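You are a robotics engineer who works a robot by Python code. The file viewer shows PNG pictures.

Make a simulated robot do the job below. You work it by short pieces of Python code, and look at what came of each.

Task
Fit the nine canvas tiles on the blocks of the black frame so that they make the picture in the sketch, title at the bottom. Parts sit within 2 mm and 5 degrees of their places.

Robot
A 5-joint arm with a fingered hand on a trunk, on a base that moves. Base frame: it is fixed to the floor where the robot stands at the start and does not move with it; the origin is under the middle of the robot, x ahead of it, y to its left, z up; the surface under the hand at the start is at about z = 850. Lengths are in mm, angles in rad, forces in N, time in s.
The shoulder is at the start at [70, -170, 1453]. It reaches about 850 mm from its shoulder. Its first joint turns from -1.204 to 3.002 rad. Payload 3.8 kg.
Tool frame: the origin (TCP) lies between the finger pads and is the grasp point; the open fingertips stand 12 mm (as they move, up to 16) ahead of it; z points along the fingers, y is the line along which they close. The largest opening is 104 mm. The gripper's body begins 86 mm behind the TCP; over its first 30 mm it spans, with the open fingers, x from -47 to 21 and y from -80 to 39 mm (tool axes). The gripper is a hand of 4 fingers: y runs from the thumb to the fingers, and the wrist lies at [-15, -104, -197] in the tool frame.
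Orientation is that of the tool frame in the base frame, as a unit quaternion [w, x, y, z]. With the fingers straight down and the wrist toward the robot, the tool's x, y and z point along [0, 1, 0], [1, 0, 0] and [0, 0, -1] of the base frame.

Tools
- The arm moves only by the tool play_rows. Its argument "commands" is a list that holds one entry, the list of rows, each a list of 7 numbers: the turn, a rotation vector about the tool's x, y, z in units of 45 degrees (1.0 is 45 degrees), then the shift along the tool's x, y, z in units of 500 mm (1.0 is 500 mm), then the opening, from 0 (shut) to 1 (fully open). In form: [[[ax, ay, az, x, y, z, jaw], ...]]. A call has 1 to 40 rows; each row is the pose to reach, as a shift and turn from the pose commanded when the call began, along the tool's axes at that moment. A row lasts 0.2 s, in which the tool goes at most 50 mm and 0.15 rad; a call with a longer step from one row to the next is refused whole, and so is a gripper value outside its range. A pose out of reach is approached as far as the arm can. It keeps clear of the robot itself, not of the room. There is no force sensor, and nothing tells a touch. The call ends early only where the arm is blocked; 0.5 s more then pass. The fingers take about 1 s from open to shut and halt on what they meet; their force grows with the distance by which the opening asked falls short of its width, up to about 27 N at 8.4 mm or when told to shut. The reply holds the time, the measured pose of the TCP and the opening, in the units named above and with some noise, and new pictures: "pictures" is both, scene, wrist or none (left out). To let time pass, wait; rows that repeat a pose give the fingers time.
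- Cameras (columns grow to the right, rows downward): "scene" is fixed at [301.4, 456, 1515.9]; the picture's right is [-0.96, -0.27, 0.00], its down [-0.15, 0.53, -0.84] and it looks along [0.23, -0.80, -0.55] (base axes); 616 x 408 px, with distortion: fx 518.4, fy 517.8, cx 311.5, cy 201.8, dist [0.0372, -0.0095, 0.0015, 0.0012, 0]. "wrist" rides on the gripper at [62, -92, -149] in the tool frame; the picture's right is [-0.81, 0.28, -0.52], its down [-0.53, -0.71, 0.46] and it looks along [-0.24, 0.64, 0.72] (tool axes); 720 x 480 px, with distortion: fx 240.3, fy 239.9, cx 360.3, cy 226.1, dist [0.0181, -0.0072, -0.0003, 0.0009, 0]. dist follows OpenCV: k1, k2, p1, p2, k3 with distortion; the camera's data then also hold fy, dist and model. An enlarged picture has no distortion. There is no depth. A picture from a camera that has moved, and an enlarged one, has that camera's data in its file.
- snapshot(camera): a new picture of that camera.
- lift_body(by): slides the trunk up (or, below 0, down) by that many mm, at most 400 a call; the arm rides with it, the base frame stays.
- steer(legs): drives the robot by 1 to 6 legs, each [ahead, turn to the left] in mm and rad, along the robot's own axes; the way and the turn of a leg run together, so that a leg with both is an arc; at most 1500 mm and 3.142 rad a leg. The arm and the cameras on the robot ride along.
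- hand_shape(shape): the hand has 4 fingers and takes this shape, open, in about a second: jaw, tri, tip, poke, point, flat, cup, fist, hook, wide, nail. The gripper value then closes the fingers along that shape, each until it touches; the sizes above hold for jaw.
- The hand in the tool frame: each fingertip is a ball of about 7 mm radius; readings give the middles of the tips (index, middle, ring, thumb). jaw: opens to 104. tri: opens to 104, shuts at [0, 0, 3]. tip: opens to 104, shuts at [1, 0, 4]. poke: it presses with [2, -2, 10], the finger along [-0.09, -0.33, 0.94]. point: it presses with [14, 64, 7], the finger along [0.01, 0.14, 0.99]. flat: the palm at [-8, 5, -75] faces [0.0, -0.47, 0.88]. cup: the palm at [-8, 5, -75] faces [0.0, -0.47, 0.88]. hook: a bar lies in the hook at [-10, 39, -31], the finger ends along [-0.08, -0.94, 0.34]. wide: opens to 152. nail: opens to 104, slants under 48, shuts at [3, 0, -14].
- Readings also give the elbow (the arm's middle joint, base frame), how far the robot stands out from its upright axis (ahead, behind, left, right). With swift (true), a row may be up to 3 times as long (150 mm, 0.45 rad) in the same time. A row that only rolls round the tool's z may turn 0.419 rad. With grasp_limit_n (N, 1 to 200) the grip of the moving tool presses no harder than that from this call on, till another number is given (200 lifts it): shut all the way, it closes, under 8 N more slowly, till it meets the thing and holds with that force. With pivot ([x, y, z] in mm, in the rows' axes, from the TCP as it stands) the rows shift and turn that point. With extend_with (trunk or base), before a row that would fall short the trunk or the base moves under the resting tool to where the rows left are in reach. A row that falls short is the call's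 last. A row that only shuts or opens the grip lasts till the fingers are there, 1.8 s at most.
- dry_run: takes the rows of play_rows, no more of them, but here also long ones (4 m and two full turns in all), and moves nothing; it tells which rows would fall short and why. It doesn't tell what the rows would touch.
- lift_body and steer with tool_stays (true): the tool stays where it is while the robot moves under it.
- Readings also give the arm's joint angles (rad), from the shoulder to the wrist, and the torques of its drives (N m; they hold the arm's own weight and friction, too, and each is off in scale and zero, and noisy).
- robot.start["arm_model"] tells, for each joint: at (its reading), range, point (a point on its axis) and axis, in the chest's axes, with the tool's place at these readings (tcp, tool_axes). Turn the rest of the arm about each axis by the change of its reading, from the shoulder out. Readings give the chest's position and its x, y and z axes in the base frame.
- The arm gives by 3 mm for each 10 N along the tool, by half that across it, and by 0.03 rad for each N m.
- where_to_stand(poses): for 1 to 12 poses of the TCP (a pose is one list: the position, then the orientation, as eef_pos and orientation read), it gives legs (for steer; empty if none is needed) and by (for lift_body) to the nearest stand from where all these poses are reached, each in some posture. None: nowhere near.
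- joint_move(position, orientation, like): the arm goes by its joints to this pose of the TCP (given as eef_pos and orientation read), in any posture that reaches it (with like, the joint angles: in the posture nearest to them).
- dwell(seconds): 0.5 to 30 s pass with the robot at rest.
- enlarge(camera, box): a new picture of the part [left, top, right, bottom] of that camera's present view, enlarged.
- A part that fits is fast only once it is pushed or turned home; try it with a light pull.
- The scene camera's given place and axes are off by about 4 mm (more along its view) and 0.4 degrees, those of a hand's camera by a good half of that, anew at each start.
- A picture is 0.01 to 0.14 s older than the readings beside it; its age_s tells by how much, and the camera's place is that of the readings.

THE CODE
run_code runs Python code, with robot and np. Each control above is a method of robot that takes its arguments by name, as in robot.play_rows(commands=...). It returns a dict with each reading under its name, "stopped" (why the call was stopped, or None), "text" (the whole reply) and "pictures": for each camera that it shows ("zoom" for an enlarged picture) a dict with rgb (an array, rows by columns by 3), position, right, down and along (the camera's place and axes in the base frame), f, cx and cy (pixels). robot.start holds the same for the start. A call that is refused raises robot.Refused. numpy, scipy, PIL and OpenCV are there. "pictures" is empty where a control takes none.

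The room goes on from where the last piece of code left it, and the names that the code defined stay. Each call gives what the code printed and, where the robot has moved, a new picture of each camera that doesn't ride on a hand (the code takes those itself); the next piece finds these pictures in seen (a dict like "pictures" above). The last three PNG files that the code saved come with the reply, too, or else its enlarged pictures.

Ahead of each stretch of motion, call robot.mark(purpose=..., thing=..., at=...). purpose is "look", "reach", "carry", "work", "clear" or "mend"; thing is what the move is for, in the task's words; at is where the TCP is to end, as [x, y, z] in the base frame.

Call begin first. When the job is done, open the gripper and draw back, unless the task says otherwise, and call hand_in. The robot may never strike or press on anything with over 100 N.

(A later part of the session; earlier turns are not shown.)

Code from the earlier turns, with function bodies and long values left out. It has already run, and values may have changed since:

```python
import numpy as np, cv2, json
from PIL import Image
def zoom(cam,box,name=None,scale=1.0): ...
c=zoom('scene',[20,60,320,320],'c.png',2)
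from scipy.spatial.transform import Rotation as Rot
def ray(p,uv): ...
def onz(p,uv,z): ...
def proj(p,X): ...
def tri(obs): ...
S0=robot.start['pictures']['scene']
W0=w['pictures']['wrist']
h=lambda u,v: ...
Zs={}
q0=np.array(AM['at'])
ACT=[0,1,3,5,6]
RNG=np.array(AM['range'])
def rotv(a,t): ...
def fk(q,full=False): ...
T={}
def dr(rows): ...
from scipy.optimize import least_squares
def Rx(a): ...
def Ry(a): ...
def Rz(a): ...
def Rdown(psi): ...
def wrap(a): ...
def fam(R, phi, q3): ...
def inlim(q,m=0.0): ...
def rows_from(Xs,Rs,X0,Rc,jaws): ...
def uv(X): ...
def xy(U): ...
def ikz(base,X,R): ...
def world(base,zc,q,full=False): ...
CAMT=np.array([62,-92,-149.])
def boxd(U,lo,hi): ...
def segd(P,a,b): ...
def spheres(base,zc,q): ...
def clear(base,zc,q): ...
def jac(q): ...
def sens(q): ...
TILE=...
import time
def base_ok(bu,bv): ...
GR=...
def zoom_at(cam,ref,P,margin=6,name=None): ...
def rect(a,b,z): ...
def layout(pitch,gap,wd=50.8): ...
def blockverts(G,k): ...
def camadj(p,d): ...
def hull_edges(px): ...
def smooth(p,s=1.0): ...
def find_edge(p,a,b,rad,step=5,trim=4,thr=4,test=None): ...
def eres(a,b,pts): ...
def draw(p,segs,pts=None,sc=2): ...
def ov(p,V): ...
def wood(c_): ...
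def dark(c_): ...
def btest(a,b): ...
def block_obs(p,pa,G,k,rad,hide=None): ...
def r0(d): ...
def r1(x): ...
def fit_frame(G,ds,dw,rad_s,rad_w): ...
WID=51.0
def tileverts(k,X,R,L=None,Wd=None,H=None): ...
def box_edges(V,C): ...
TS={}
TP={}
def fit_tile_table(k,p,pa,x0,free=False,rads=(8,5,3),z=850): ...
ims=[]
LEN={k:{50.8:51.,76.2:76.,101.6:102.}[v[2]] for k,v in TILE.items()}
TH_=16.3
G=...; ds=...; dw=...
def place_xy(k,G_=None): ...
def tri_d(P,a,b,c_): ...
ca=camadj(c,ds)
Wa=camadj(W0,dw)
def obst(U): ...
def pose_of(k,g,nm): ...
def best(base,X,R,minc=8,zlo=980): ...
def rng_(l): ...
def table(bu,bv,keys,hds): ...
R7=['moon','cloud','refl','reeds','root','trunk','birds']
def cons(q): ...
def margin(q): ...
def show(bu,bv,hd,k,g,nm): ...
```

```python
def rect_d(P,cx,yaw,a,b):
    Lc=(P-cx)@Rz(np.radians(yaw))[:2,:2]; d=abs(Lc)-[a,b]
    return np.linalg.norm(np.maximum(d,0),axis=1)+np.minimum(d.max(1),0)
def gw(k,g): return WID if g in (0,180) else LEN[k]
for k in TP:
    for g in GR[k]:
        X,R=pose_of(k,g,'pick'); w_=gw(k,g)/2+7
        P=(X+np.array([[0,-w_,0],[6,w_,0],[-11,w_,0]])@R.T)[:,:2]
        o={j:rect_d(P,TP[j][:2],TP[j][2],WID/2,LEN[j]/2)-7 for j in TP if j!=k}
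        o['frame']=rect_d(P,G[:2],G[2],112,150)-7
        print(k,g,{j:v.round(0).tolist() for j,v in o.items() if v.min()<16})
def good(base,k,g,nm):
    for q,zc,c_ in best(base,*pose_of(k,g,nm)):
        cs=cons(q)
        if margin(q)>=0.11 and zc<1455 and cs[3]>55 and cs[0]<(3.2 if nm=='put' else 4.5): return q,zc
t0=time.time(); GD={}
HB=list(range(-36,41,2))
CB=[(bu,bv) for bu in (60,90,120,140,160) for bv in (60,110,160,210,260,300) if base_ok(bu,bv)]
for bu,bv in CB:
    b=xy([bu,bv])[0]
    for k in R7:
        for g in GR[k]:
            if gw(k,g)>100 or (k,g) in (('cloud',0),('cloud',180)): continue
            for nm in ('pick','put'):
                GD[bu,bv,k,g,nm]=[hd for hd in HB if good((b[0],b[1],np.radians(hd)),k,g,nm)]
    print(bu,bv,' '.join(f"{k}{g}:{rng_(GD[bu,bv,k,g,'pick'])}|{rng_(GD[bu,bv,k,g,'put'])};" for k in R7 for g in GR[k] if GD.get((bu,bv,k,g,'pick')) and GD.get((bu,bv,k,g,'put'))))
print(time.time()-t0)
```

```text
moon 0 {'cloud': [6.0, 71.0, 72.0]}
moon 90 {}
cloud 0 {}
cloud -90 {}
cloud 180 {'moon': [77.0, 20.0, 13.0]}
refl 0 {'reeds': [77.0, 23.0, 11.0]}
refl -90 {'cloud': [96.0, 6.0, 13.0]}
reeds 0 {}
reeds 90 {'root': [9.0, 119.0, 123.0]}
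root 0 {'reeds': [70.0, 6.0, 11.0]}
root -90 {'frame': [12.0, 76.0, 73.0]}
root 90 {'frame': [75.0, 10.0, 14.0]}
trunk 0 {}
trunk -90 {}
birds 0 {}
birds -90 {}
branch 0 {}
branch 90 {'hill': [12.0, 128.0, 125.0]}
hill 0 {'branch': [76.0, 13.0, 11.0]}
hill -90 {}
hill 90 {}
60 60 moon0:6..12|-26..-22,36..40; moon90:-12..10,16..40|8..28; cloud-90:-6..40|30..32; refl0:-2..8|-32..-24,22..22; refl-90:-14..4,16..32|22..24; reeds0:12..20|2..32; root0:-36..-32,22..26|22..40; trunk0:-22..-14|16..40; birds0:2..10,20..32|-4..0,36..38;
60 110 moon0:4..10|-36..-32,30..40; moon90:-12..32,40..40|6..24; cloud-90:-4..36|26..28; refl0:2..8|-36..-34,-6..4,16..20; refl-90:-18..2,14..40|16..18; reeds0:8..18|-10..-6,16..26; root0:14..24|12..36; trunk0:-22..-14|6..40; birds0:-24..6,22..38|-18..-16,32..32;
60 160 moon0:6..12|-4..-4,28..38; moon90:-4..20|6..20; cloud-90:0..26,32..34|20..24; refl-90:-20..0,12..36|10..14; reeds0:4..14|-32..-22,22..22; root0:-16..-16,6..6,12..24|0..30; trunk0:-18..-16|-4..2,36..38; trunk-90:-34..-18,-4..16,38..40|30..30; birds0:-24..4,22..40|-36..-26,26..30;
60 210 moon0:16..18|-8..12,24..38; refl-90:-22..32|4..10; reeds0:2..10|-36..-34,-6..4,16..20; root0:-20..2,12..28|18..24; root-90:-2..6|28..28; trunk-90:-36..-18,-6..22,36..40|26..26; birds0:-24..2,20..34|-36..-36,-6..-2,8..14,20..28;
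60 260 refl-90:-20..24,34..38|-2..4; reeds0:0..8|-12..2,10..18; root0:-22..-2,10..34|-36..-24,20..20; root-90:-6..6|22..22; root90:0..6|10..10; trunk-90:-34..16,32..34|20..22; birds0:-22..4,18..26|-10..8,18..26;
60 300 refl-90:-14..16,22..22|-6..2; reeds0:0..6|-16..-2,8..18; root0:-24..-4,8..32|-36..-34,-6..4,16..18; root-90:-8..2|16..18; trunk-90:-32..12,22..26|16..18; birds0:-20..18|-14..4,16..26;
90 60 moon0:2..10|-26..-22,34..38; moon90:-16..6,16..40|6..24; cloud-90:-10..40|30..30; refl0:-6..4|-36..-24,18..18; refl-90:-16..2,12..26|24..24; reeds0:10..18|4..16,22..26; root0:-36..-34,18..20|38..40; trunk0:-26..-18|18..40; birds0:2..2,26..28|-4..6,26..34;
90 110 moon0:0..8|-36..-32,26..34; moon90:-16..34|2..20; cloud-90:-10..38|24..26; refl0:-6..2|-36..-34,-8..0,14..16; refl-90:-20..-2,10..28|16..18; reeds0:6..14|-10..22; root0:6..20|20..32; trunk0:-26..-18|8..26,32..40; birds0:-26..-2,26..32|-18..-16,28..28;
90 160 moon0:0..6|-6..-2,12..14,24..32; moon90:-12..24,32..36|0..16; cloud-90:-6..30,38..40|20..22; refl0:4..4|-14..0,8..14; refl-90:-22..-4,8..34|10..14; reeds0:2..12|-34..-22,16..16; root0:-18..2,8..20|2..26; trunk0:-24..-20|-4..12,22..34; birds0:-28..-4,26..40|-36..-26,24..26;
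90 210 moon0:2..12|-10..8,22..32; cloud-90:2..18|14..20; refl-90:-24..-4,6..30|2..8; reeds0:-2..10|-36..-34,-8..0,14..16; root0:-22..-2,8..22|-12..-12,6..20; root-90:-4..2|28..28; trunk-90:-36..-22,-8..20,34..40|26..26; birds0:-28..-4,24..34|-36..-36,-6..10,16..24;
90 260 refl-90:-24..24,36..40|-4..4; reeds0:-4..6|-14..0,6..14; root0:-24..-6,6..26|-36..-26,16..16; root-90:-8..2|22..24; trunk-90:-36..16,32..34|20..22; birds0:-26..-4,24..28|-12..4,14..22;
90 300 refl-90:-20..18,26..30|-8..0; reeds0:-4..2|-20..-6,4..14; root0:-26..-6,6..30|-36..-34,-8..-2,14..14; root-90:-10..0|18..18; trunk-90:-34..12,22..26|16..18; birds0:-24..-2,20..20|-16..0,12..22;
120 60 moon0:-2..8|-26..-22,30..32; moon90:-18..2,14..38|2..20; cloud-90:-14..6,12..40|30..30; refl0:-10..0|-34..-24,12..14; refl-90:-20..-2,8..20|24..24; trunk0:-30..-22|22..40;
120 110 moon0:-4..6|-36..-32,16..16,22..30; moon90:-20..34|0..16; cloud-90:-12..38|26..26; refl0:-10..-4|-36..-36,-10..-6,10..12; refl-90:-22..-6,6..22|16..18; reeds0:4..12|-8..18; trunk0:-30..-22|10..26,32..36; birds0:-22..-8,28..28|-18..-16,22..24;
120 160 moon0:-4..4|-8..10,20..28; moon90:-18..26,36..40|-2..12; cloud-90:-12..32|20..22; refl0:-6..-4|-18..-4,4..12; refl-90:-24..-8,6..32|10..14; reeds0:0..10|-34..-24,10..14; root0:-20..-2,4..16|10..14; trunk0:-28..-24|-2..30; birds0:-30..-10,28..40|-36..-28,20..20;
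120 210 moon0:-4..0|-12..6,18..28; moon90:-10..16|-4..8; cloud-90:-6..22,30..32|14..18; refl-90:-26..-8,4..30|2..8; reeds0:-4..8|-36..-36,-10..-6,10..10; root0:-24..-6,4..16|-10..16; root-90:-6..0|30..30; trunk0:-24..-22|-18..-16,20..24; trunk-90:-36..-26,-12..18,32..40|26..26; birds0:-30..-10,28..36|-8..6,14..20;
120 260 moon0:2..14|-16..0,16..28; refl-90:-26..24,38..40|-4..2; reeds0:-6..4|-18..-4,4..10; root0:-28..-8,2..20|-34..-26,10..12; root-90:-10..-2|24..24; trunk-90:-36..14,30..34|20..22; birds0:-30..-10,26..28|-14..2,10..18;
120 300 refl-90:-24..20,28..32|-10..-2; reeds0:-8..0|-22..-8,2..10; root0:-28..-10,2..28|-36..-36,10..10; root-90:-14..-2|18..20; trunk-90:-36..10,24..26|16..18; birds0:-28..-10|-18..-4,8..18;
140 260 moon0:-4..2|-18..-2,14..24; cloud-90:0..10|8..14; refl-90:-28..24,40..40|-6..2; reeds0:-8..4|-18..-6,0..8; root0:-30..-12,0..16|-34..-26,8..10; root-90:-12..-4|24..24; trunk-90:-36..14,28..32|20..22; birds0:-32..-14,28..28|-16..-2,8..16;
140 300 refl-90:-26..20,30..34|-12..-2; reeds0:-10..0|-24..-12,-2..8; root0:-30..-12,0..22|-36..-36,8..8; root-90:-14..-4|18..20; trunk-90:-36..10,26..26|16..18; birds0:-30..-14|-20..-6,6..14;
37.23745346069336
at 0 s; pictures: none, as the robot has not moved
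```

```python
t0=time.time()
for bu in (200,250,300,350,420,500,580):
  for bv in (370,410,450,490,530,580):
    if not base_ok(bu,bv): continue
    b=xy([bu,bv])[0]; s=''
    for k,g in (('branch',0),('hill',0),('hill',-90)):
        w_=[[hd for hd in range(-60,31,2) if good((b[0],b[1],np.radians(hd)),k,g,nm)] for nm in ('pick','put')]
        s+=f' {k}{g}:{rng_(w_[0])}|{rng_(w_[1])};'
    print(bu,bv,s)
print(time.time()-t0)
for hd in (0,4,8,12,16,20):
    for a_ in [('branch',0,'pick'),('branch',0,'put'),('hill',0,'pick'),('hill',0,'put')]: show(250,450,hd,*a_)
```

```text
200 370  branch0:18..26|-18..-2,8..16; hill0:-8..10,20..30|-34..-26,-2..12; hill-90:10..16|-20..-8;
200 410  branch0:14..24|-22..-8,6..14; hill0:-12..6,18..30|-36..-26,-2..18; hill-90:6..14|-24..-12;
200 450  branch0:12..20|-24..-12,4..14; hill0:-14..4,16..30|-36..-26,-2..20; hill-90:2..12|-26..-14;
200 490  branch0:12..18|-26..-14,4..16; hill0:-16..0,14..30|-34..-26,-2..16; hill-90:-2..10|-28..-14;
200 530  branch0:10..16|-28..-16,4..18; hill0:-18..0,12..30|-30..-22,-4..12,22..26; hill-90:-4..8|-28..-18;
200 580  branch0:10..18|-30..-18,4..28; hill0:-20..30|-22..0; hill-90:-6..4|-28..-24;
250 410  branch0:10..20|-26..-14,0..8; hill0:-16..2,12..24|-40..-34,-8..8; hill-90:4..12|-28..-14;
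250 450  branch0:8..18|-28..-18,0..8; hill0:-18..-2,10..24|-40..-34,-8..18; hill-90:0..8|-30..-18;
250 490  branch0:6..16|-32..-22,-2..8; hill0:-20..-4,8..26|-40..-32,-8..14,30..30; hill-90:-4..6|-32..-20;
250 530  branch0:4..14|-34..-24,-2..10; hill0:-22..-6,8..30|-36..-28,-8..10,26..26; hill-90:-8..2|-34..-20;
250 580  branch0:2..10|-34..-26,-2..16; hill0:-24..-6,4..30|-30..2,8..12; hill-90:-12..0|-34..-26;
300 450  branch0:4..12|-30..-28,-6..2; hill0:-22..-8,4..18|-46..-42,-12..8,30..30; hill-90:-2..6|-36..-22;
300 490  branch0:2..10|-6..2; hill0:-24..-10,4..18|-44..-38,-12..12,28..30; hill-90:-6..4|-38..-24;
300 530  branch0:-2..10|-6..4; hill0:-26..-12,2..20|-42..-34,-14..8,24..26; hill-90:-12..0|-40..-26;
300 580  branch0:-4..6|-40..-34,-6..8; hill0:-28..-14,0..30|-36..0,12..14; hill-90:-16..-4|-40..-30;
350 490  branch0:-2..6|-12..-2; hill0:-30..-18,-2..12|-48..-44,-18..10,24..28; hill-90:-10..2|-42..-30;
350 530  branch0:-4..4|-12..-2; hill0:-32..-20,-2..12|-46..-38,-18..6,22..24; hill-90:-14..-2|-44..-32;
350 580  branch0:-8..2|-12..0; hill0:-34..-20,-4..16|-42..0,14..14; hill-90:-20..-6|-46..-34;
420 490  branch0:-4..2|-20..-10; hill0:-10..4|-54..-54,-24..6,20..24; hill-90:-14..2|-50..-36;
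420 530  branch0:-10..0|-20..-10; hill0:-10..4|-52..-46,-26..2,18..20; hill-90:-20..-4|-52..-40;
420 580  branch0:-14..-4|-18..-6; hill0:-40..-32,-10..6|-48..-4; hill-90:-26..-10|-54..-42;
500 490  branch0:-8..0|-28..-18; hill0:-20..-4|-34..0,14..18; hill-90:-18..8|-60..-44;
500 530  branch0:-14..-4|-28..-16; hill0:-18..-4|-60..-50,-38..-4,12..14; hill-90:-26..-2|-60..-50;
500 580  branch0:-20..-8|-26..-14; hill0:-18..-2|-54..-8,6..6; hill-90:-32..-12|-60..-54;
580 490  branch0:-12..0|-30..-24; hill0:-28..-12|-46..-6,8..12; hill-90:-20..-6|-60..-58;
580 530  branch0:-20..-6|-36..-24; hill0:-28..-12|-60..-8,6..8; hill-90:-34..-4|-;
580 580  branch0:-26..-12|-34..-20; hill0:-28..-10|-60..-14,0..0; hill-90:-42..0|0..2;
16.72629737854004
branch    0 put  hd   0 q [-0.9, 1.32, 1.73, -0.3, 1.49] zc 1373 clr 48 mg 0.25 tilt/10xy,10z,yaw,smin [2.5, 2.8, 0.0, 93.4]
hill      0 pick hd   0 q [-0.95, 1.79, 1.73, -0.24, 1.89] zc 1281 clr 39 mg 0.21 tilt/10xy,10z,yaw,smin [5.6, 8.3, 0.2, 94.8]
hill      0 put  hd   0 q [-0.89, 1.21, 1.05, 0.38, 1.39] zc 1389 clr 48 mg 0.27 tilt/10xy,10z,yaw,smin [2.3, 2.5, 0.4, 113.4]
branch    0 put  hd   4 q [-0.87, 1.17, 1.62, -0.24, 1.4] zc 1405 clr 48 mg 0.28 tilt/10xy,10z,yaw,smin [1.7, 1.8, 0.1, 103.1]
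hill      0 pick hd   4 q [-0.94, 1.65, 1.68, -0.23, 1.81] zc 1306 clr 39 mg 0.21 tilt/10xy,10z,yaw,smin [56.2, 79.5, 0.1, 92.2]
hill      0 put  hd   4 q [-0.86, 1.12, 0.93, 0.44, 1.35] zc 1407 clr 48 mg 0.29 tilt/10xy,10z,yaw,smin [2.1, 2.2, 0.4, 106.3]
branch    0 pick hd   8 q [0.4, 0.71, 1.21, -1.77, 1.65] zc 1285 clr 29 mg 0.23 tilt/10xy,10z,yaw,smin [1.3, 0.4, 0.2, 116.7]
branch    0 put  hd   8 q [-0.83, 1.03, 1.49, -0.17, 1.31] zc 1440 clr 48 mg 0.33 tilt/10xy,10z,yaw,smin [1.3, 1.2, 0.1, 110.1]
hill      0 pick hd   8 q [-0.93, 1.51, 1.62, -0.21, 1.73] zc 1332 clr 39 mg 0.22 tilt/10xy,10z,yaw,smin [5.9, 7.8, 0.1, 92.8]
hill      0 put  hd   8 q [-0.83, 1.04, 0.8, 0.52, 1.33] zc 1422 clr 48 mg 0.32 tilt/10xy,10z,yaw,smin [2.0, 2.0, 0.4, 98.0]
branch    0 pick hd  12 q [0.35, 0.68, 0.93, -1.5, 1.75] zc 1376 clr 29 mg 0.51 tilt/10xy,10z,yaw,smin [1.2, 0.7, 0.1, 92.0]
branch    0 put  hd  12 q [-0.76, 0.9, 1.32, -0.07, 1.23] zc 1478 clr 48 mg 0.39 tilt/10xy,10z,yaw,smin [1.1, 0.9, 0.2, 106.2]
hill      0 pick hd  12 q [-0.91, 1.38, 1.54, -0.17, 1.65] zc 1359 clr 39 mg 0.24 tilt/10xy,10z,yaw,smin [2.9, 3.6, 0.0, 96.6]
hill      0 put  hd  12 q [-0.79, 0.97, 0.65, 0.61, 1.3] zc 1434 clr 48 mg 0.36 tilt/10xy,10z,yaw,smin [2.1, 1.9, 0.5, 88.8]
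branch    0 pick hd  16 q [0.36, 0.68, 0.66, -1.28, 1.8] zc 1427 clr 29 mg 0.63 tilt/10xy,10z,yaw,smin [1.4, 1.0, 0.2, 69.3]
hill      0 pick hd  16 q [-0.88, 1.24, 1.44, -0.13, 1.57] zc 1387 clr 39 mg 0.27 tilt/10xy,10z,yaw,smin [2.0, 2.2, 0.0, 101.7]
hill      0 put  hd  16 q [-0.75, 0.91, 0.48, 0.71, 1.29] zc 1439 clr 48 mg 0.40 tilt/10xy,10z,yaw,smin [2.4, 2.0, 0.5, 79.4]
branch    0 pick hd  20 q [0.42, 0.69, 0.39, -1.09, 1.82] zc 1455 clr 29 mg 0.35 tilt/10xy,10z,yaw,smin [2.3, 1.9, 0.3, 52.4]
hill      0 pick hd  20 q [-0.84, 1.12, 1.32, -0.06, 1.49] zc 1416 clr 39 mg 0.31 tilt/10xy,10z,yaw,smin [1.5, 1.5, 0.1, 103.0]
at 0 s; pictures: none, as the robot has not moved
```

```python
def roll(b,legs,n=12):
    x,y,t=b; out=[(x,y,t)]
    for a,d in legs:
        for i in range(n):
            dd=d/n; s=a/n*(np.sinc(dd/2/np.pi))
            x+=s*np.cos(t+dd/2); y+=s*np.sin(t+dd/2); t+=dd; out.append((x,y,t))
    return np.array(out)
def legd(P):
    U=uv(np.c_[P[:,:2],np.zeros(len(P))]); return np.minimum(boxd(U,(438,75,0),(488,125,1)),boxd(U,(435,-410,0),(488,-360,1)))
def route(b0,b1,x0,cl):
    def res(x):
        L=x.reshape(-1,2)*[100,1]; P=roll(b0,L)
        need=np.minimum(cl,np.minimum(legd(np.array([b0]))[0]+np.linalg.norm(P[:,:2]-b0[:2],axis=1)*.3,legd(np.array([b1]))[0]+np.linalg.norm(P[:,:2]-b1[:2],axis=1)*.3))
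        return np.r_[(P[-1,:2]-b1[:2])*10,(P[-1,2]-b1[2])*5000,np.maximum(need-legd(P),0),np.sqrt(np.hypot(L[:,0],L[:,1]*250)+1),np.sqrt(abs(L[:,1])*100+1)]
    s=least_squares(res,(np.array(x0,float)/[100,1]).ravel()); L=s.x.reshape(-1,2)*[100,1]
    return L,roll(b0,L)
A=np.r_[xy([300,560])[0],np.radians(3)]
LA,PA=route(np.array([-0.5,0.8,0]),A,[[30,1.0],[400,0],[250,-1]],375)
print(np.round(LA,3).tolist(),PA[-1],legd(PA).min())
print('arm clearance on the way',min(clear(b,1452,q0) for b in PA))
for hd in (1,3,5):
    for a_ in [('branch',0,'pick'),('branch',0,'put'),('hill',0,'pick'),('hill',0,'put')]: show(300,560,hd,*a_)
def tilt(R): return np.degrees(np.arccos(np.clip(-R[2,2],-1,1)))
def plan(base,zc,qa,qb,N=12,zmin=None,wt=120,minc=25):
    """smooth path on the arm's own set of poses; zmin(X)-> least TCP height"""
    qa5,qb5=qa[ACT],qb[ACT]
    def full(x):
        Q=np.zeros((N+1,7)); Q[:,ACT]=np.vstack([qa5,x.reshape(-1,5),qb5]); return Q
    def res(x):
        Q=full(x); Wd=[world(base,zc,q) for q in Q]; X=np.array([w_[0] for w_ in Wd]); Z=np.array([w_[1][:,2] for w_ in Wd])
        Q5=Q[:,ACT]
        r=[np.diff(X,axis=0).ravel(),np.diff(Q5,axis=0).ravel()*220,np.diff(Q5,2,axis=0).ravel()*400,np.diff(X,2,axis=0).ravel()*1.5,Z[1:-1,:2].ravel()*wt*.3]
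        r.append(np.maximum(RNG[ACT,0]+.07-Q5,0).ravel()*3000); r.append(np.maximum(Q5-RNG[ACT,1]+.07,0).ravel()*3000)
        PS=[spheres(base,zc,q) for q in Q[1:-1]]
        d=obst(uv(np.vstack([p_[0] for p_ in PS])))-np.concatenate([p_[1] for p_ in PS]); r.append(np.maximum(minc-d,0)*5)
        if zmin is not None: r.append(np.array([max(zmin(w_[0],w_[1],i/N)-w_[0][2],0)*8 for i,w_ in enumerate(Wd)])[1:-1])
        return np.concatenate(r)
    x0=np.array([qa5+(qb5-qa5)*t for t in np.linspace(0,1,N+1)[1:-1]]).ravel()
    return full(least_squares(res,x0,max_nfev=25).x)
from scipy.interpolate import CubicSpline
def retime(Q,vmax=38,wmax=.115,jmax=.16,ramp=3):
    cs=CubicSpline(np.linspace(0,1,len(Q)),Q); s=np.linspace(0,1,200); D=cs(s); F=[fk(q) for q in D]
    cost=[0]+[max(np.linalg.norm(b[0]-a[0])/vmax,Rot.from_matrix(a[1].T@b[1]).magnitude()/wmax,abs(qb-qa).max()/jmax) for a,b,qa,qb in zip(F[:-1],F[1:],D[:-1],D[1:])]
    C=np.cumsum(cost); n=max(int(np.ceil(C[-1]+ramp-1)),2)
    while True:
        v=np.array([min((i+1)/ramp,1,(n-i)/ramp) for i in range(n)])
        if v.sum()>=C[-1]: break
        n+=1
    out=cs(np.interp(np.cumsum(v)/v.sum()*C[-1],C,s)); out[-1]=Q[-1]; return out
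def qrows(qa,Qs,jaws):
    Xa,Ra=fk(qa); F=[fk(q) for q in Qs]
    return rows_from([f_[0] for f_ in F],[f_[1] for f_ in F],Xa,Ra,jaws)
qp,zp,_=best(A,*pose_of('branch',0,'pick'))[0]
t0=time.time(); Q=plan(A,1452,q0,qp); Qs=retime(Q); print(time.time()-t0,len(Qs))
for q in Q:
    X,R=world(A,1452,q); print(np.round(q[ACT],2).tolist(),uv(X)[0],round(tilt(R)),round(clear(A,1452,q)))
print(dr(qrows(q0,Qs,[1]*len(Qs)))['text'])
```

```text
[[5.481, 0.983], [411.422, -0.0], [243.408, -0.93]] [436.3 461.7   0.1] 374.3332493821796
arm clearance on the way 225.6987871563823
branch    0 pick hd   1 q [0.36, 0.7, 0.99, -1.45, 1.58] zc 1351 clr 29 mg 0.55 tilt/10xy,10z,yaw,smin [1.2, 0.6, 0.2, 95.0]
branch    0 put  hd   1 q [-0.87, 1.14, 1.28, 0.14, 1.33] zc 1421 clr 48 mg 0.28 tilt/10xy,10z,yaw,smin [1.7, 2.1, 0.3, 110.1]
hill      0 pick hd   1 q [-0.92, 1.48, 1.4, 0.08, 1.6] zc 1332 clr 39 mg 0.23 tilt/10xy,10z,yaw,smin [4.3, 5.4, 0.3, 117.6]
hill      0 put  hd   1 q [-0.89, 1.24, 0.51, 0.91, 1.43] zc 1310 clr 48 mg 0.26 tilt/10xy,10z,yaw,smin [2.8, 1.6, 0.5, 125.4]
branch    0 pick hd   3 q [0.35, 0.7, 0.86, -1.34, 1.61] zc 1382 clr 29 mg 0.66 tilt/10xy,10z,yaw,smin [1.2, 0.8, 0.2, 84.0]
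branch    0 put  hd   3 q [-0.86, 1.09, 1.22, 0.17, 1.3] zc 1433 clr 48 mg 0.30 tilt/10xy,10z,yaw,smin [1.6, 1.9, 0.3, 107.3]
hill      0 pick hd   3 q [-0.92, 1.42, 1.36, 0.1, 1.57] zc 1345 clr 39 mg 0.24 tilt/10xy,10z,yaw,smin [3.5, 4.3, 0.3, 116.7]
hill      0 put  hd   3 q [-0.88, 1.2, 0.44, 0.95, 1.42] zc 1310 clr 48 mg 0.27 tilt/10xy,10z,yaw,smin [2.8, 1.5, 0.5, 122.2]
branch    0 pick hd   5 q [0.36, 0.7, 0.74, -1.24, 1.64] zc 1407 clr 29 mg 0.70 tilt/10xy,10z,yaw,smin [1.3, 0.9, 0.2, 73.1]
branch    0 put  hd   5 q [-0.84, 1.04, 1.15, 0.2, 1.28] zc 1445 clr 48 mg 0.31 tilt/10xy,10z,yaw,smin [1.5, 1.8, 0.3, 104.0]
hill      0 pick hd   5 q [-0.91, 1.37, 1.32, 0.11, 1.54] zc 1356 clr 39 mg 0.24 tilt/10xy,10z,yaw,smin [3.0, 3.6, 0.3, 115.3]
hill      0 put  hd   5 q [-0.87, 1.17, 0.37, 1.0, 1.42] zc 1308 clr 48 mg 0.28 tilt/10xy,10z,yaw,smin [2.8, 1.3, 0.5, 119.3]
4.838116407394409 20
[-0.93, 1.88, 2.27, -0.7, 1.88] [ 760.3  369.2 1075.9] 0 226
[-0.88, 1.71, 2.22, -0.74, 1.85] [ 775.2  338.4 1068. ] 4 217
[-0.82, 1.54, 2.16, -0.78, 1.82] [ 788.5  307.5 1059.3] 7 210
[-0.74, 1.38, 2.1, -0.82, 1.79] [ 801.1  277.6 1048.9] 11 181
[-0.65, 1.23, 2.02, -0.87, 1.77] [ 813.4  249.4 1036.4] 13 151
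[-0.55, 1.1, 1.93, -0.93, 1.74] [ 825.8  223.4 1021.7] 15 124
[-0.44, 0.99, 1.83, -0.99, 1.72] [ 838.1  199.9 1005.3] 16 103
[-0.32, 0.89, 1.71, -1.06, 1.69] [850.1 178.9 987.9] 15 84
[-0.19, 0.82, 1.57, -1.13, 1.67] [861.2 160.3 971. ] 14 68
[-0.06, 0.76, 1.42, -1.2, 1.66] [870.4 143.7 956. ] 11 53
[0.07, 0.72, 1.25, -1.26, 1.64] [877.3 128.5 944.5] 8 38
[0.21, 0.7, 1.07, -1.31, 1.63] [881.  113.2 938.3] 4 23
[0.35, 0.7, 0.86, -1.34, 1.61] [881.4  95.3 939.8] 0 5
every row is in reach
fingertips at the last pose, as now bent (base frame): [[394.0, -680.0, 937.0], [378.0, -675.0, 936.0], [362.0, -670.0, 940.0], [426.0, -568.0, 938.0]]
at 0 s; pictures: scene
```

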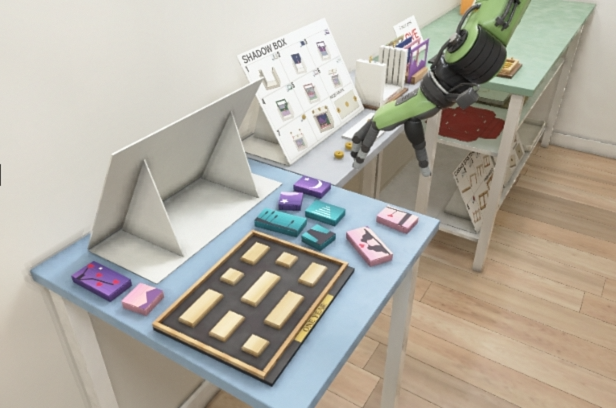

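```python
A=np.r_[xy([300,545])[0],np.radians(4)]
for hd in (3,4,5):
    for a_ in [('branch',0,'pick'),('branch',0,'put'),('hill',0,'pick'),('hill',0,'put')]: show(300,545,hd,*a_)
LA,PA=route(np.array([-0.5,0.8,0]),A,[[5,1.0],[400,0],[250,-1]],372)
print(np.round(LA,3).tolist(),PA[-1],legd(PA).min())
LOG=[]
def st(r):
    global cur
    cur=r; LOG.append({k:v for k,v in r.items() if k not in('pictures','text')})
    print('t',r['t'],'stopped',r['stopped'],'| eef',r['eef_pos'],r['orientation'],'gap',r['finger_gap'],'\n  q',r['joint angles'],'base',r['robot x, y, heading'],'chest',r['chest position'],'\n  tips',r['fingertips'],'tau',r['joint torques'])
    return r
robot.mark(purpose='reach',thing='canvas tile with the branches and hearts',at=[float(TP['branch'][0]),float(TP['branch'][1]),868.0])
r=st(robot.hand_shape(shape='tri'))
Zh=zoom('scene',[335,85,465,190],'a.png',2); Wt=robot.snapshot(camera='wrist')['pictures']['wrist']
Image.fromarray(Wt['rgb']).resize((1440,960),Image.LANCZOS).save('b.png')
r=st(robot.steer(legs=[[float(a),float(b)] for a,b in LA])); print(r['text'])
W1=robot.snapshot(camera='wrist')['pictures']['wrist']
Image.fromarray(W1['rgb']).resize((1440,960),Image.LANCZOS).save('c.png')
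```

```text
branch    0 pick hd   3 q [0.33, 0.69, 0.95, -1.41, 1.63] zc 1375 clr 29 mg 0.60 tilt/10xy,10z,yaw,smin [1.2, 0.7, 0.2, 91.2]
branch    0 put  hd   3 q [-0.85, 1.07, 1.26, 0.12, 1.29] zc 1438 clr 48 mg 0.30 tilt/10xy,10z,yaw,smin [1.5, 1.8, 0.3, 107.8]
hill      0 pick hd   3 q [-0.92, 1.42, 1.42, 0.04, 1.57] zc 1346 clr 39 mg 0.24 tilt/10xy,10z,yaw,smin [3.6, 4.5, 0.2, 114.2]
hill      0 put  hd   3 q [-0.87, 1.18, 0.52, 0.87, 1.39] zc 1335 clr 48 mg 0.28 tilt/10xy,10z,yaw,smin [2.7, 1.7, 0.5, 116.8]
branch    0 pick hd   4 q [0.33, 0.69, 0.89, -1.35, 1.64] zc 1390 clr 29 mg 0.65 tilt/10xy,10z,yaw,smin [1.2, 0.8, 0.2, 85.7]
branch    0 put  hd   4 q [-0.84, 1.05, 1.23, 0.14, 1.27] zc 1444 clr 48 mg 0.31 tilt/10xy,10z,yaw,smin [1.5, 1.7, 0.3, 106.3]
hill      0 pick hd   4 q [-0.91, 1.39, 1.4, 0.05, 1.55] zc 1352 clr 39 mg 0.24 tilt/10xy,10z,yaw,smin [3.3, 4.1, 0.2, 114.0]
hill      0 put  hd   4 q [-0.87, 1.16, 0.49, 0.89, 1.39] zc 1335 clr 48 mg 0.28 tilt/10xy,10z,yaw,smin [2.7, 1.6, 0.5, 115.1]
branch    0 pick hd   5 q [0.33, 0.69, 0.82, -1.3, 1.66] zc 1403 clr 29 mg 0.70 tilt/10xy,10z,yaw,smin [1.2, 0.8, 0.2, 80.2]
branch    0 put  hd   5 q [-0.83, 1.02, 1.2, 0.16, 1.26] zc 1450 clr 48 mg 0.32 tilt/10xy,10z,yaw,smin [1.4, 1.7, 0.3, 104.6]
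hill      0 pick hd   5 q [-0.91, 1.37, 1.38, 0.06, 1.54] zc 1359 clr 39 mg 0.24 tilt/10xy,10z,yaw,smin [3.0, 3.7, 0.2, 113.6]
hill      0 put  hd   5 q [-0.86, 1.14, 0.45, 0.92, 1.39] zc 1335 clr 48 mg 0.29 tilt/10xy,10z,yaw,smin [2.7, 1.6, 0.5, 113.4]
[[4.533, 0.969], [398.177, -0.0], [242.467, -0.899]] [432.4 447.3   0.1] 370.96226551091047
t 0.9 stopped None | eef [378.2, -325.1, 1076.7] [0.0, 0.707, 0.707, 0.0] gap 102.3 
  q [-0.925, 1.881, 0.0, 2.272, 0.0, -0.702, 1.881] base [-0.5, 0.8, 0.0] chest [-0.1, -0.3, 1452.3] 
  tips [[8.3, 58.0, 3.4], [-9.0, 59.2, 4.2], [-24.7, -7.4, -49.6], [-0.4, -59.4, 2.2]] tau [6.75, 7.25, -0.45, 1.43, 0.1, -0.24, 0.14]
t 8.4 stopped None | eef [831.3, 145.0, 1078.1] [0.001, 0.686, 0.728, 0.0] gap 102.3 
  q [-0.925, 1.881, 0.0, 2.272, 0.0, -0.702, 1.881] base [432.5, 445.2, 0.06] chest [433.2, 447.1, 1452.7] 
  tips [[8.3, 58.0, 3.4], [-9.0, 59.2, 4.2], [-25.0, -6.3, -55.8], [-0.1, -60.7, 1.5]] tau [6.41, 6.94, -0.5, 1.63, 0.08, -0.34, 0.11]
t: 8.4
eef_pos: [831.3, 145.0, 1078.1]
orientation: [0.001, 0.686, 0.728, 0.0]
finger_gap: 102.3
shape: tri
fingertips: [[8.3, 58.0, 3.4], [-9.0, 59.2, 4.2], [-25.0, -6.3, -55.8], [-0.1, -60.7, 1.5]]
joint angles: [-0.925, 1.881, 0.0, 2.272, 0.0, -0.702, 1.881]
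joint torques: [6.41, 6.94, -0.5, 1.63, 0.08, -0.34, 0.11]
elbow: [633.8, -34.5, 1490.9]
trunk travel left (down, up): [-905.0, 35.0]
robot x, y, heading: [432.5, 445.2, 0.06]
stands out: [454.0, 272.0, 309.0, 570.0]
chest position: [433.2, 447.1, 1452.7]
chest axes: [[0.9982, 0.0603, 0.0002], [-0.0603, 0.9982, 0.0], [-0.0002, 0.0, 1.0]]
at 8 s; pictures: scene, a.png, b.png, c.png
```

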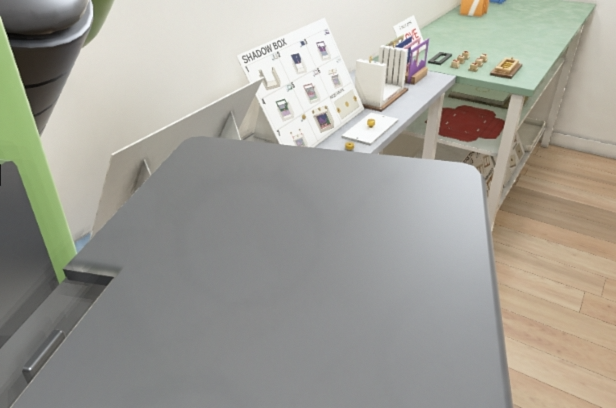

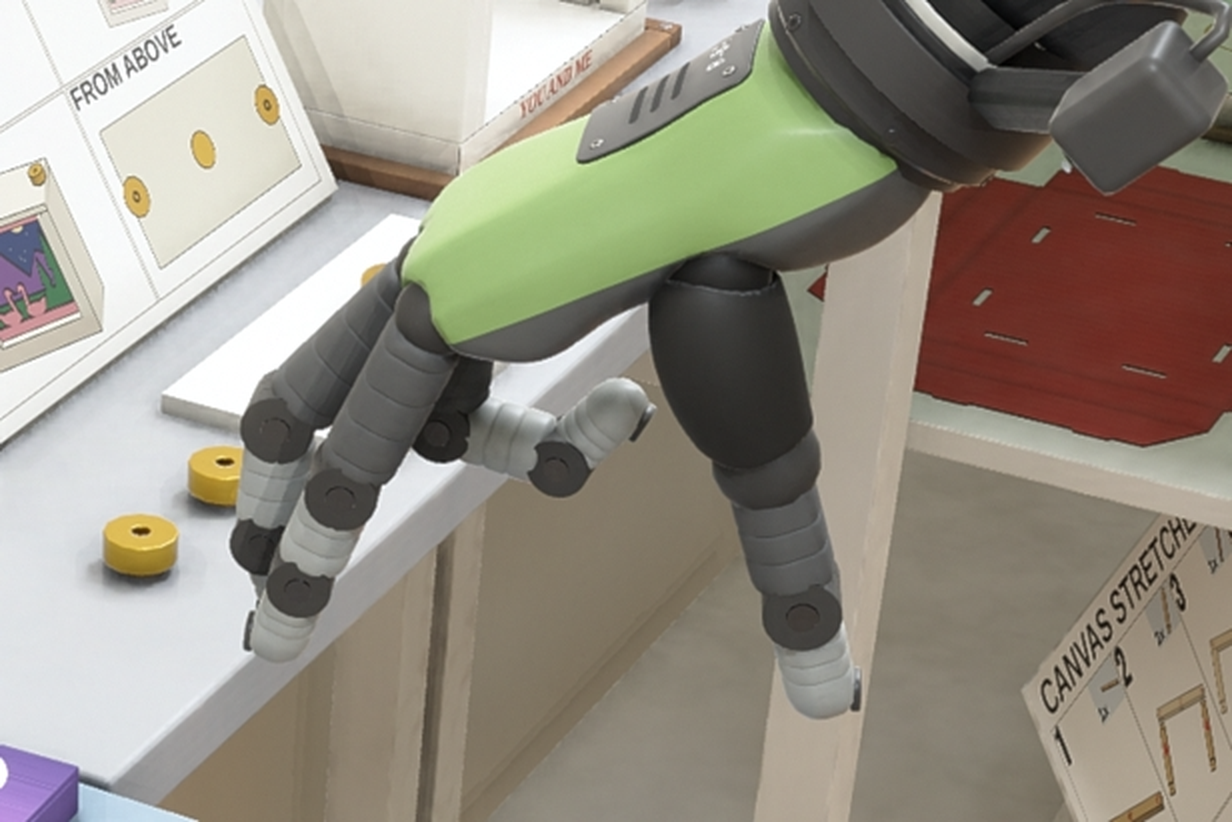

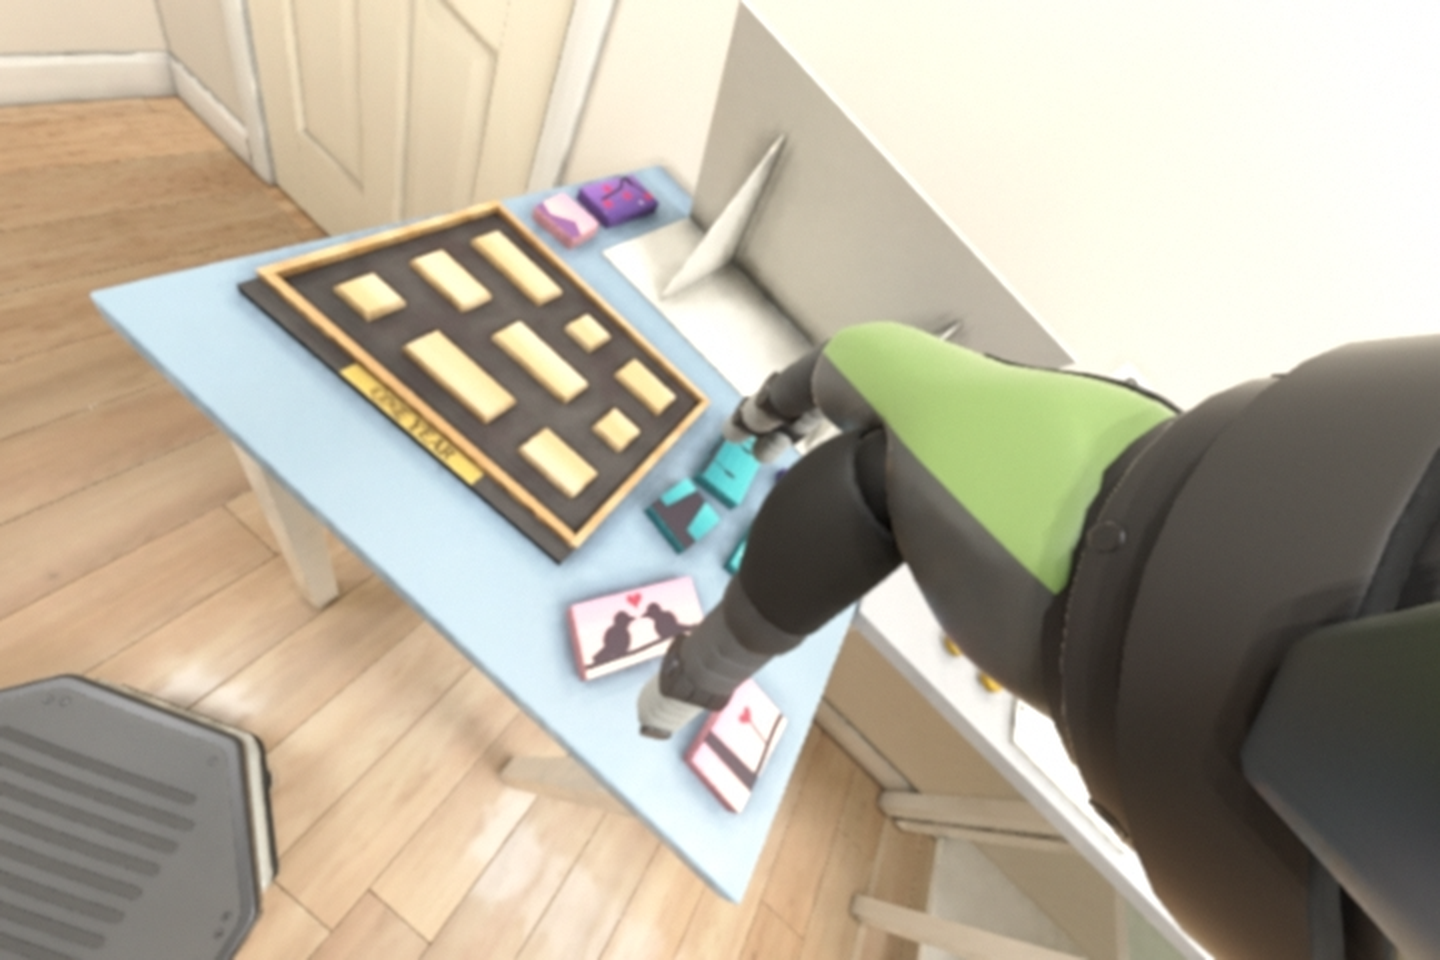

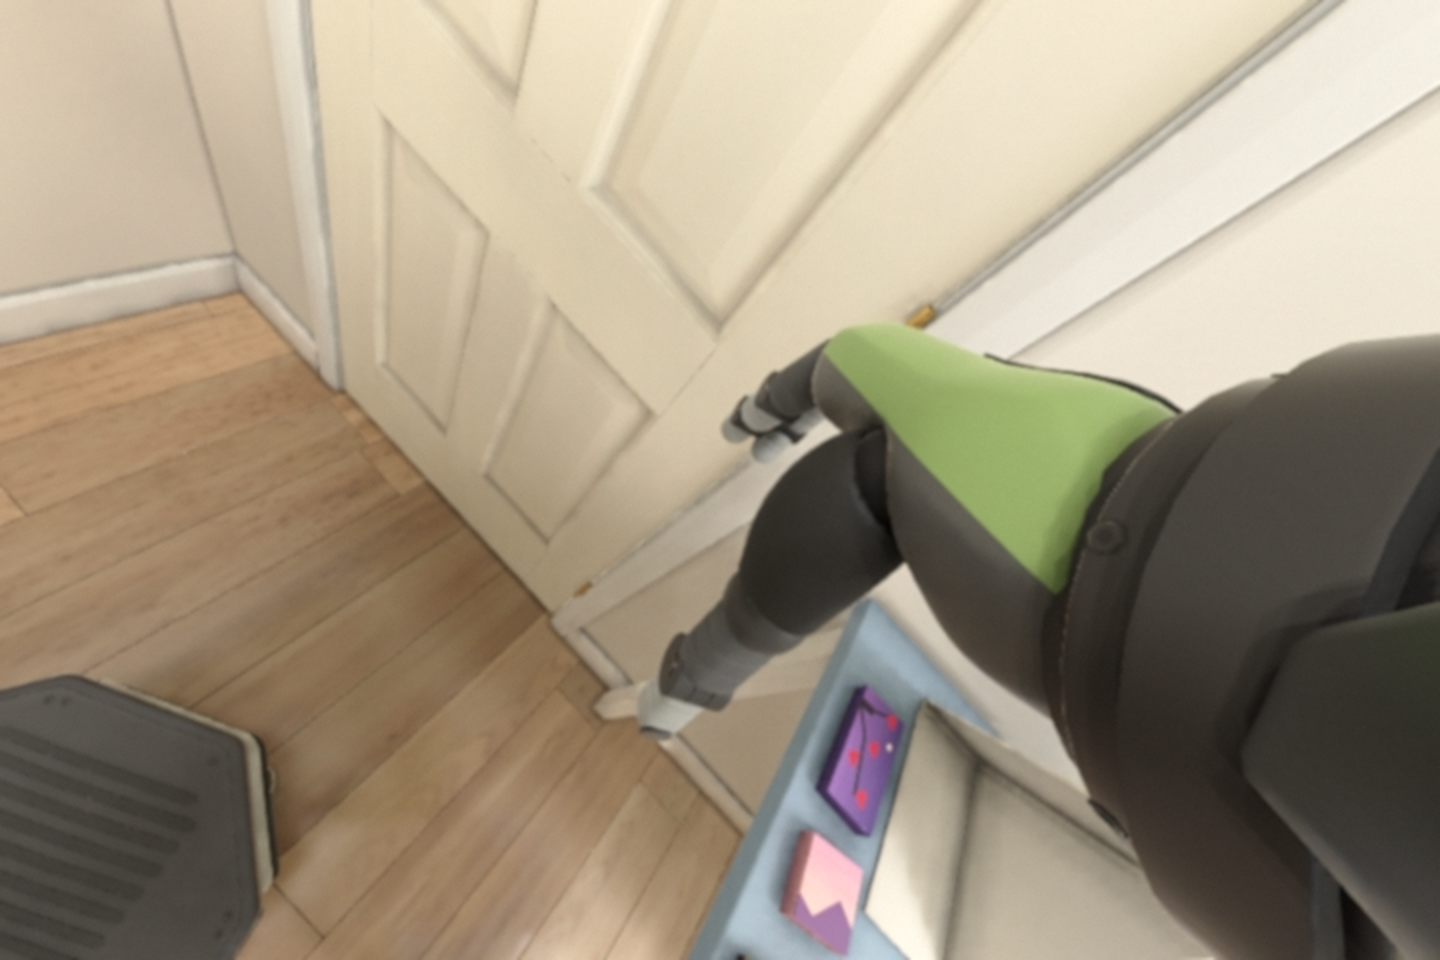

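```python
HS=np.array([[-15,-71,-153],[-12,-40,-125],[-12,-5,-103],[5,22,-88],[-28,22,-88],[-11,24,-88],[8,48,-42],[-9,52,-44],[-26,35,-48],CAMT]); HR=[48,36,30,17,17,17,11,11,10,28]
def spheres(base,zc,q):
    X,R,pts,_=world(base,zc,q,True); S,E,W=pts[1],pts[2],pts[3]
    t=np.linspace(0,1,5)[:,None]
    return np.vstack([S+(E-S)*t,E+(W-E)*t,X+HS@R.T]),np.array([80,75,70,70,75,75,65,60,55,58]+HR)
def qR(r):
    o=r['orientation']; return Rot.from_quat([o[1],o[2],o[3],o[0]]).as_matrix()
def stand(r=None):
    r=r or cur; ax=np.array(r['chest axes']); c_=r['chest position']
    return np.array([c_[0],c_[1],np.arctan2(ax[0,1]-ax[1,0],ax[0,0]+ax[1,1])]),c_[2]
def yaw_of(R): return np.arctan2(R[1,1]+R[0,0]*-1*0+R[0,0]*0,R[0,1]) if False else np.arctan2(R[1,1]-R[0,0],R[0,1]+R[1,0])
def ik5(base,zc,X,R,seed,wy=3000,wt=100):
    def res(x):
        q=np.zeros(7);q[ACT]=x; X_,R_=world(base,zc,q); e=Rot.from_matrix(R_@R.T).as_rotvec()
        return np.r_[(X_-X)*10,e[:2]*wt,e[2]*wy]
    s=least_squares(res,np.clip(seed[ACT],RNG[ACT,0]+.021,RNG[ACT,1]-.021),bounds=(RNG[ACT,0]+.02,RNG[ACT,1]-.02)); q=np.zeros(7);q[ACT]=s.x; return q
def check():
    b,zc=stand(); X,R=world(b,zc,qc); Xm,Rm=world(b,zc,np.array(cur['joint angles']))
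    print('  eef-cmd',np.array(cur['eef_pos'])-X,'deg',np.degrees(Rot.from_matrix(qR(cur)@R.T).as_rotvec()).round(2).tolist(),'| eef-fk(q)',np.array(cur['eef_pos'])-Xm,'| dq mrad',((np.array(cur['joint angles'])-qc)[ACT]*1000).round(0))
qc=q0.copy(); check()
jaw=1.0
def go(Qs,jaws=None,**kw):
    global qc,jaw
    if jaws is None: jaws=[jaw]*len(Qs)
    rows=qrows(qc,Qs,jaws); t=dr(rows)['text']
    assert t.startswith('every row'),t
    r=st(robot.play_rows(commands=[rows],**kw)); qc=np.array(Qs[-1]); jaw=jaws[-1]; check()
    if r['stopped']: print(r['text'])
    return r
def lift(by):
    r=st(robot.lift_body(by=float(by))); check()
    if r['stopped']: print(r['text'])
    return r
def mark(p,t,X): robot.mark(purpose=p,thing=t,at=[float(v) for v in X])
b,zc=stand()
qp,zp,_=best(b,*pose_of('branch',0,'pick'))[0]; print(qp,zp)
for yw in (-70,-85,-100):
    qv=ik5(b,zc,np.r_[xy([885,200])[0],1030],Rdown(np.radians(yw)),(qp+q0)/2,wy=100,wt=200); X,R=world(b,zc,qv)
    C=X+R@CAMT; Uc=uv(C)[0]
    print(np.round(qv[ACT],2).tolist(),round(tilt(R)),np.degrees(yaw_of(R)).round(),clear(b,zc,qv).round(),Uc,(Uc[0]-988)*.866+(Uc[2]-853)*.5)
```

```text
eef-cmd [ 1.5 -0.5  1.5] deg [-0.06, -0.08, -0.05] | eef-fk(q) [ 1.3 -0.3  1.5] | dq mrad [ 0. -0. -0. -0.  0.]
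[ 0.3  0.7  0.   0.9  0.  -1.4  1.6] 1383.5647095091003
[0.11, 0.71, 1.62, -1.6, 1.33] 5 -75.0 106.0 [ 891.9  322.2 1169.8] 75.14028845312149
[0.18, 0.68, 1.56, -1.71, 1.45] 2 -87.0 98.0 [ 914.5  311.2 1175.9] 97.77200219940715
[0.26, 0.66, 1.47, -1.81, 1.59] 1 -99.0 75.0 [ 936.8  295.3 1180.8] 119.57819017432128
at 8 s; pictures: none, as the robot has not moved
```

```python
Q=plan(b,zc,q0,qv); Qs=retime(Q); print(len(Qs),min(clear(b,zc,q) for q in Qs))
mark('reach','canvas tile with the branches and hearts',world(b,zc,qv)[0])
r=go(Qs,list(np.linspace(1,0.66,len(Qs))),pictures='wrist')
W2=r['pictures']['wrist']
Image.fromarray(W2['rgb']).resize((1440,960),Image.LANCZOS).save('a.png')
SK=xy([[986,42,854],[986,-376,854],[835,-376,1112],[837,42,1112]])
zs=zoom_at('wrist',W2,SK,4); Image.fromarray(zs['rgb']).resize((1440,964),Image.LANCZOS).save('b.png')
Hm=cv2.getPerspectiveTransform(np.float32([[1260,900],[0,900],[0,0],[1260,0]]),np.float32(proj(camadj(zs,dw),SK)))
Image.fromarray(cv2.warpPerspective(zs['rgb'],Hm,(1260,900),flags=cv2.WARP_INVERSE_MAP|cv2.INTER_CUBIC)).save('c.png')
```

```text
19 75.1598080653057
t 12.5 stopped None | eef [907.0, -39.3, 1028.8] [-0.009, 0.997, -0.08, 0.002] gap 69.7 
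  q [0.262, 0.654, 0.0, 1.471, 0.0, -1.808, 1.592] base [432.4, 445.2, 0.06] chest [433.7, 446.7, 1452.7] 
  tips [[7.1, 40.7, 4.5], [-8.8, 42.1, 4.9], [-25.0, -6.3, -55.8], [-0.1, -41.3, 2.7]] tau [8.43, 11.21, -0.47, 4.74, 0.1, -0.05, 0.18]
  eef-cmd [ 0.   0.1 -1.2] deg [0.13, 0.1, 0.17] | eef-fk(q) [ 0.  -0.7 -0.5] | dq mrad [-1. -1.  1.  1. -3.]
at 13 s; pictures: scene, a.png, b.png, c.png
```

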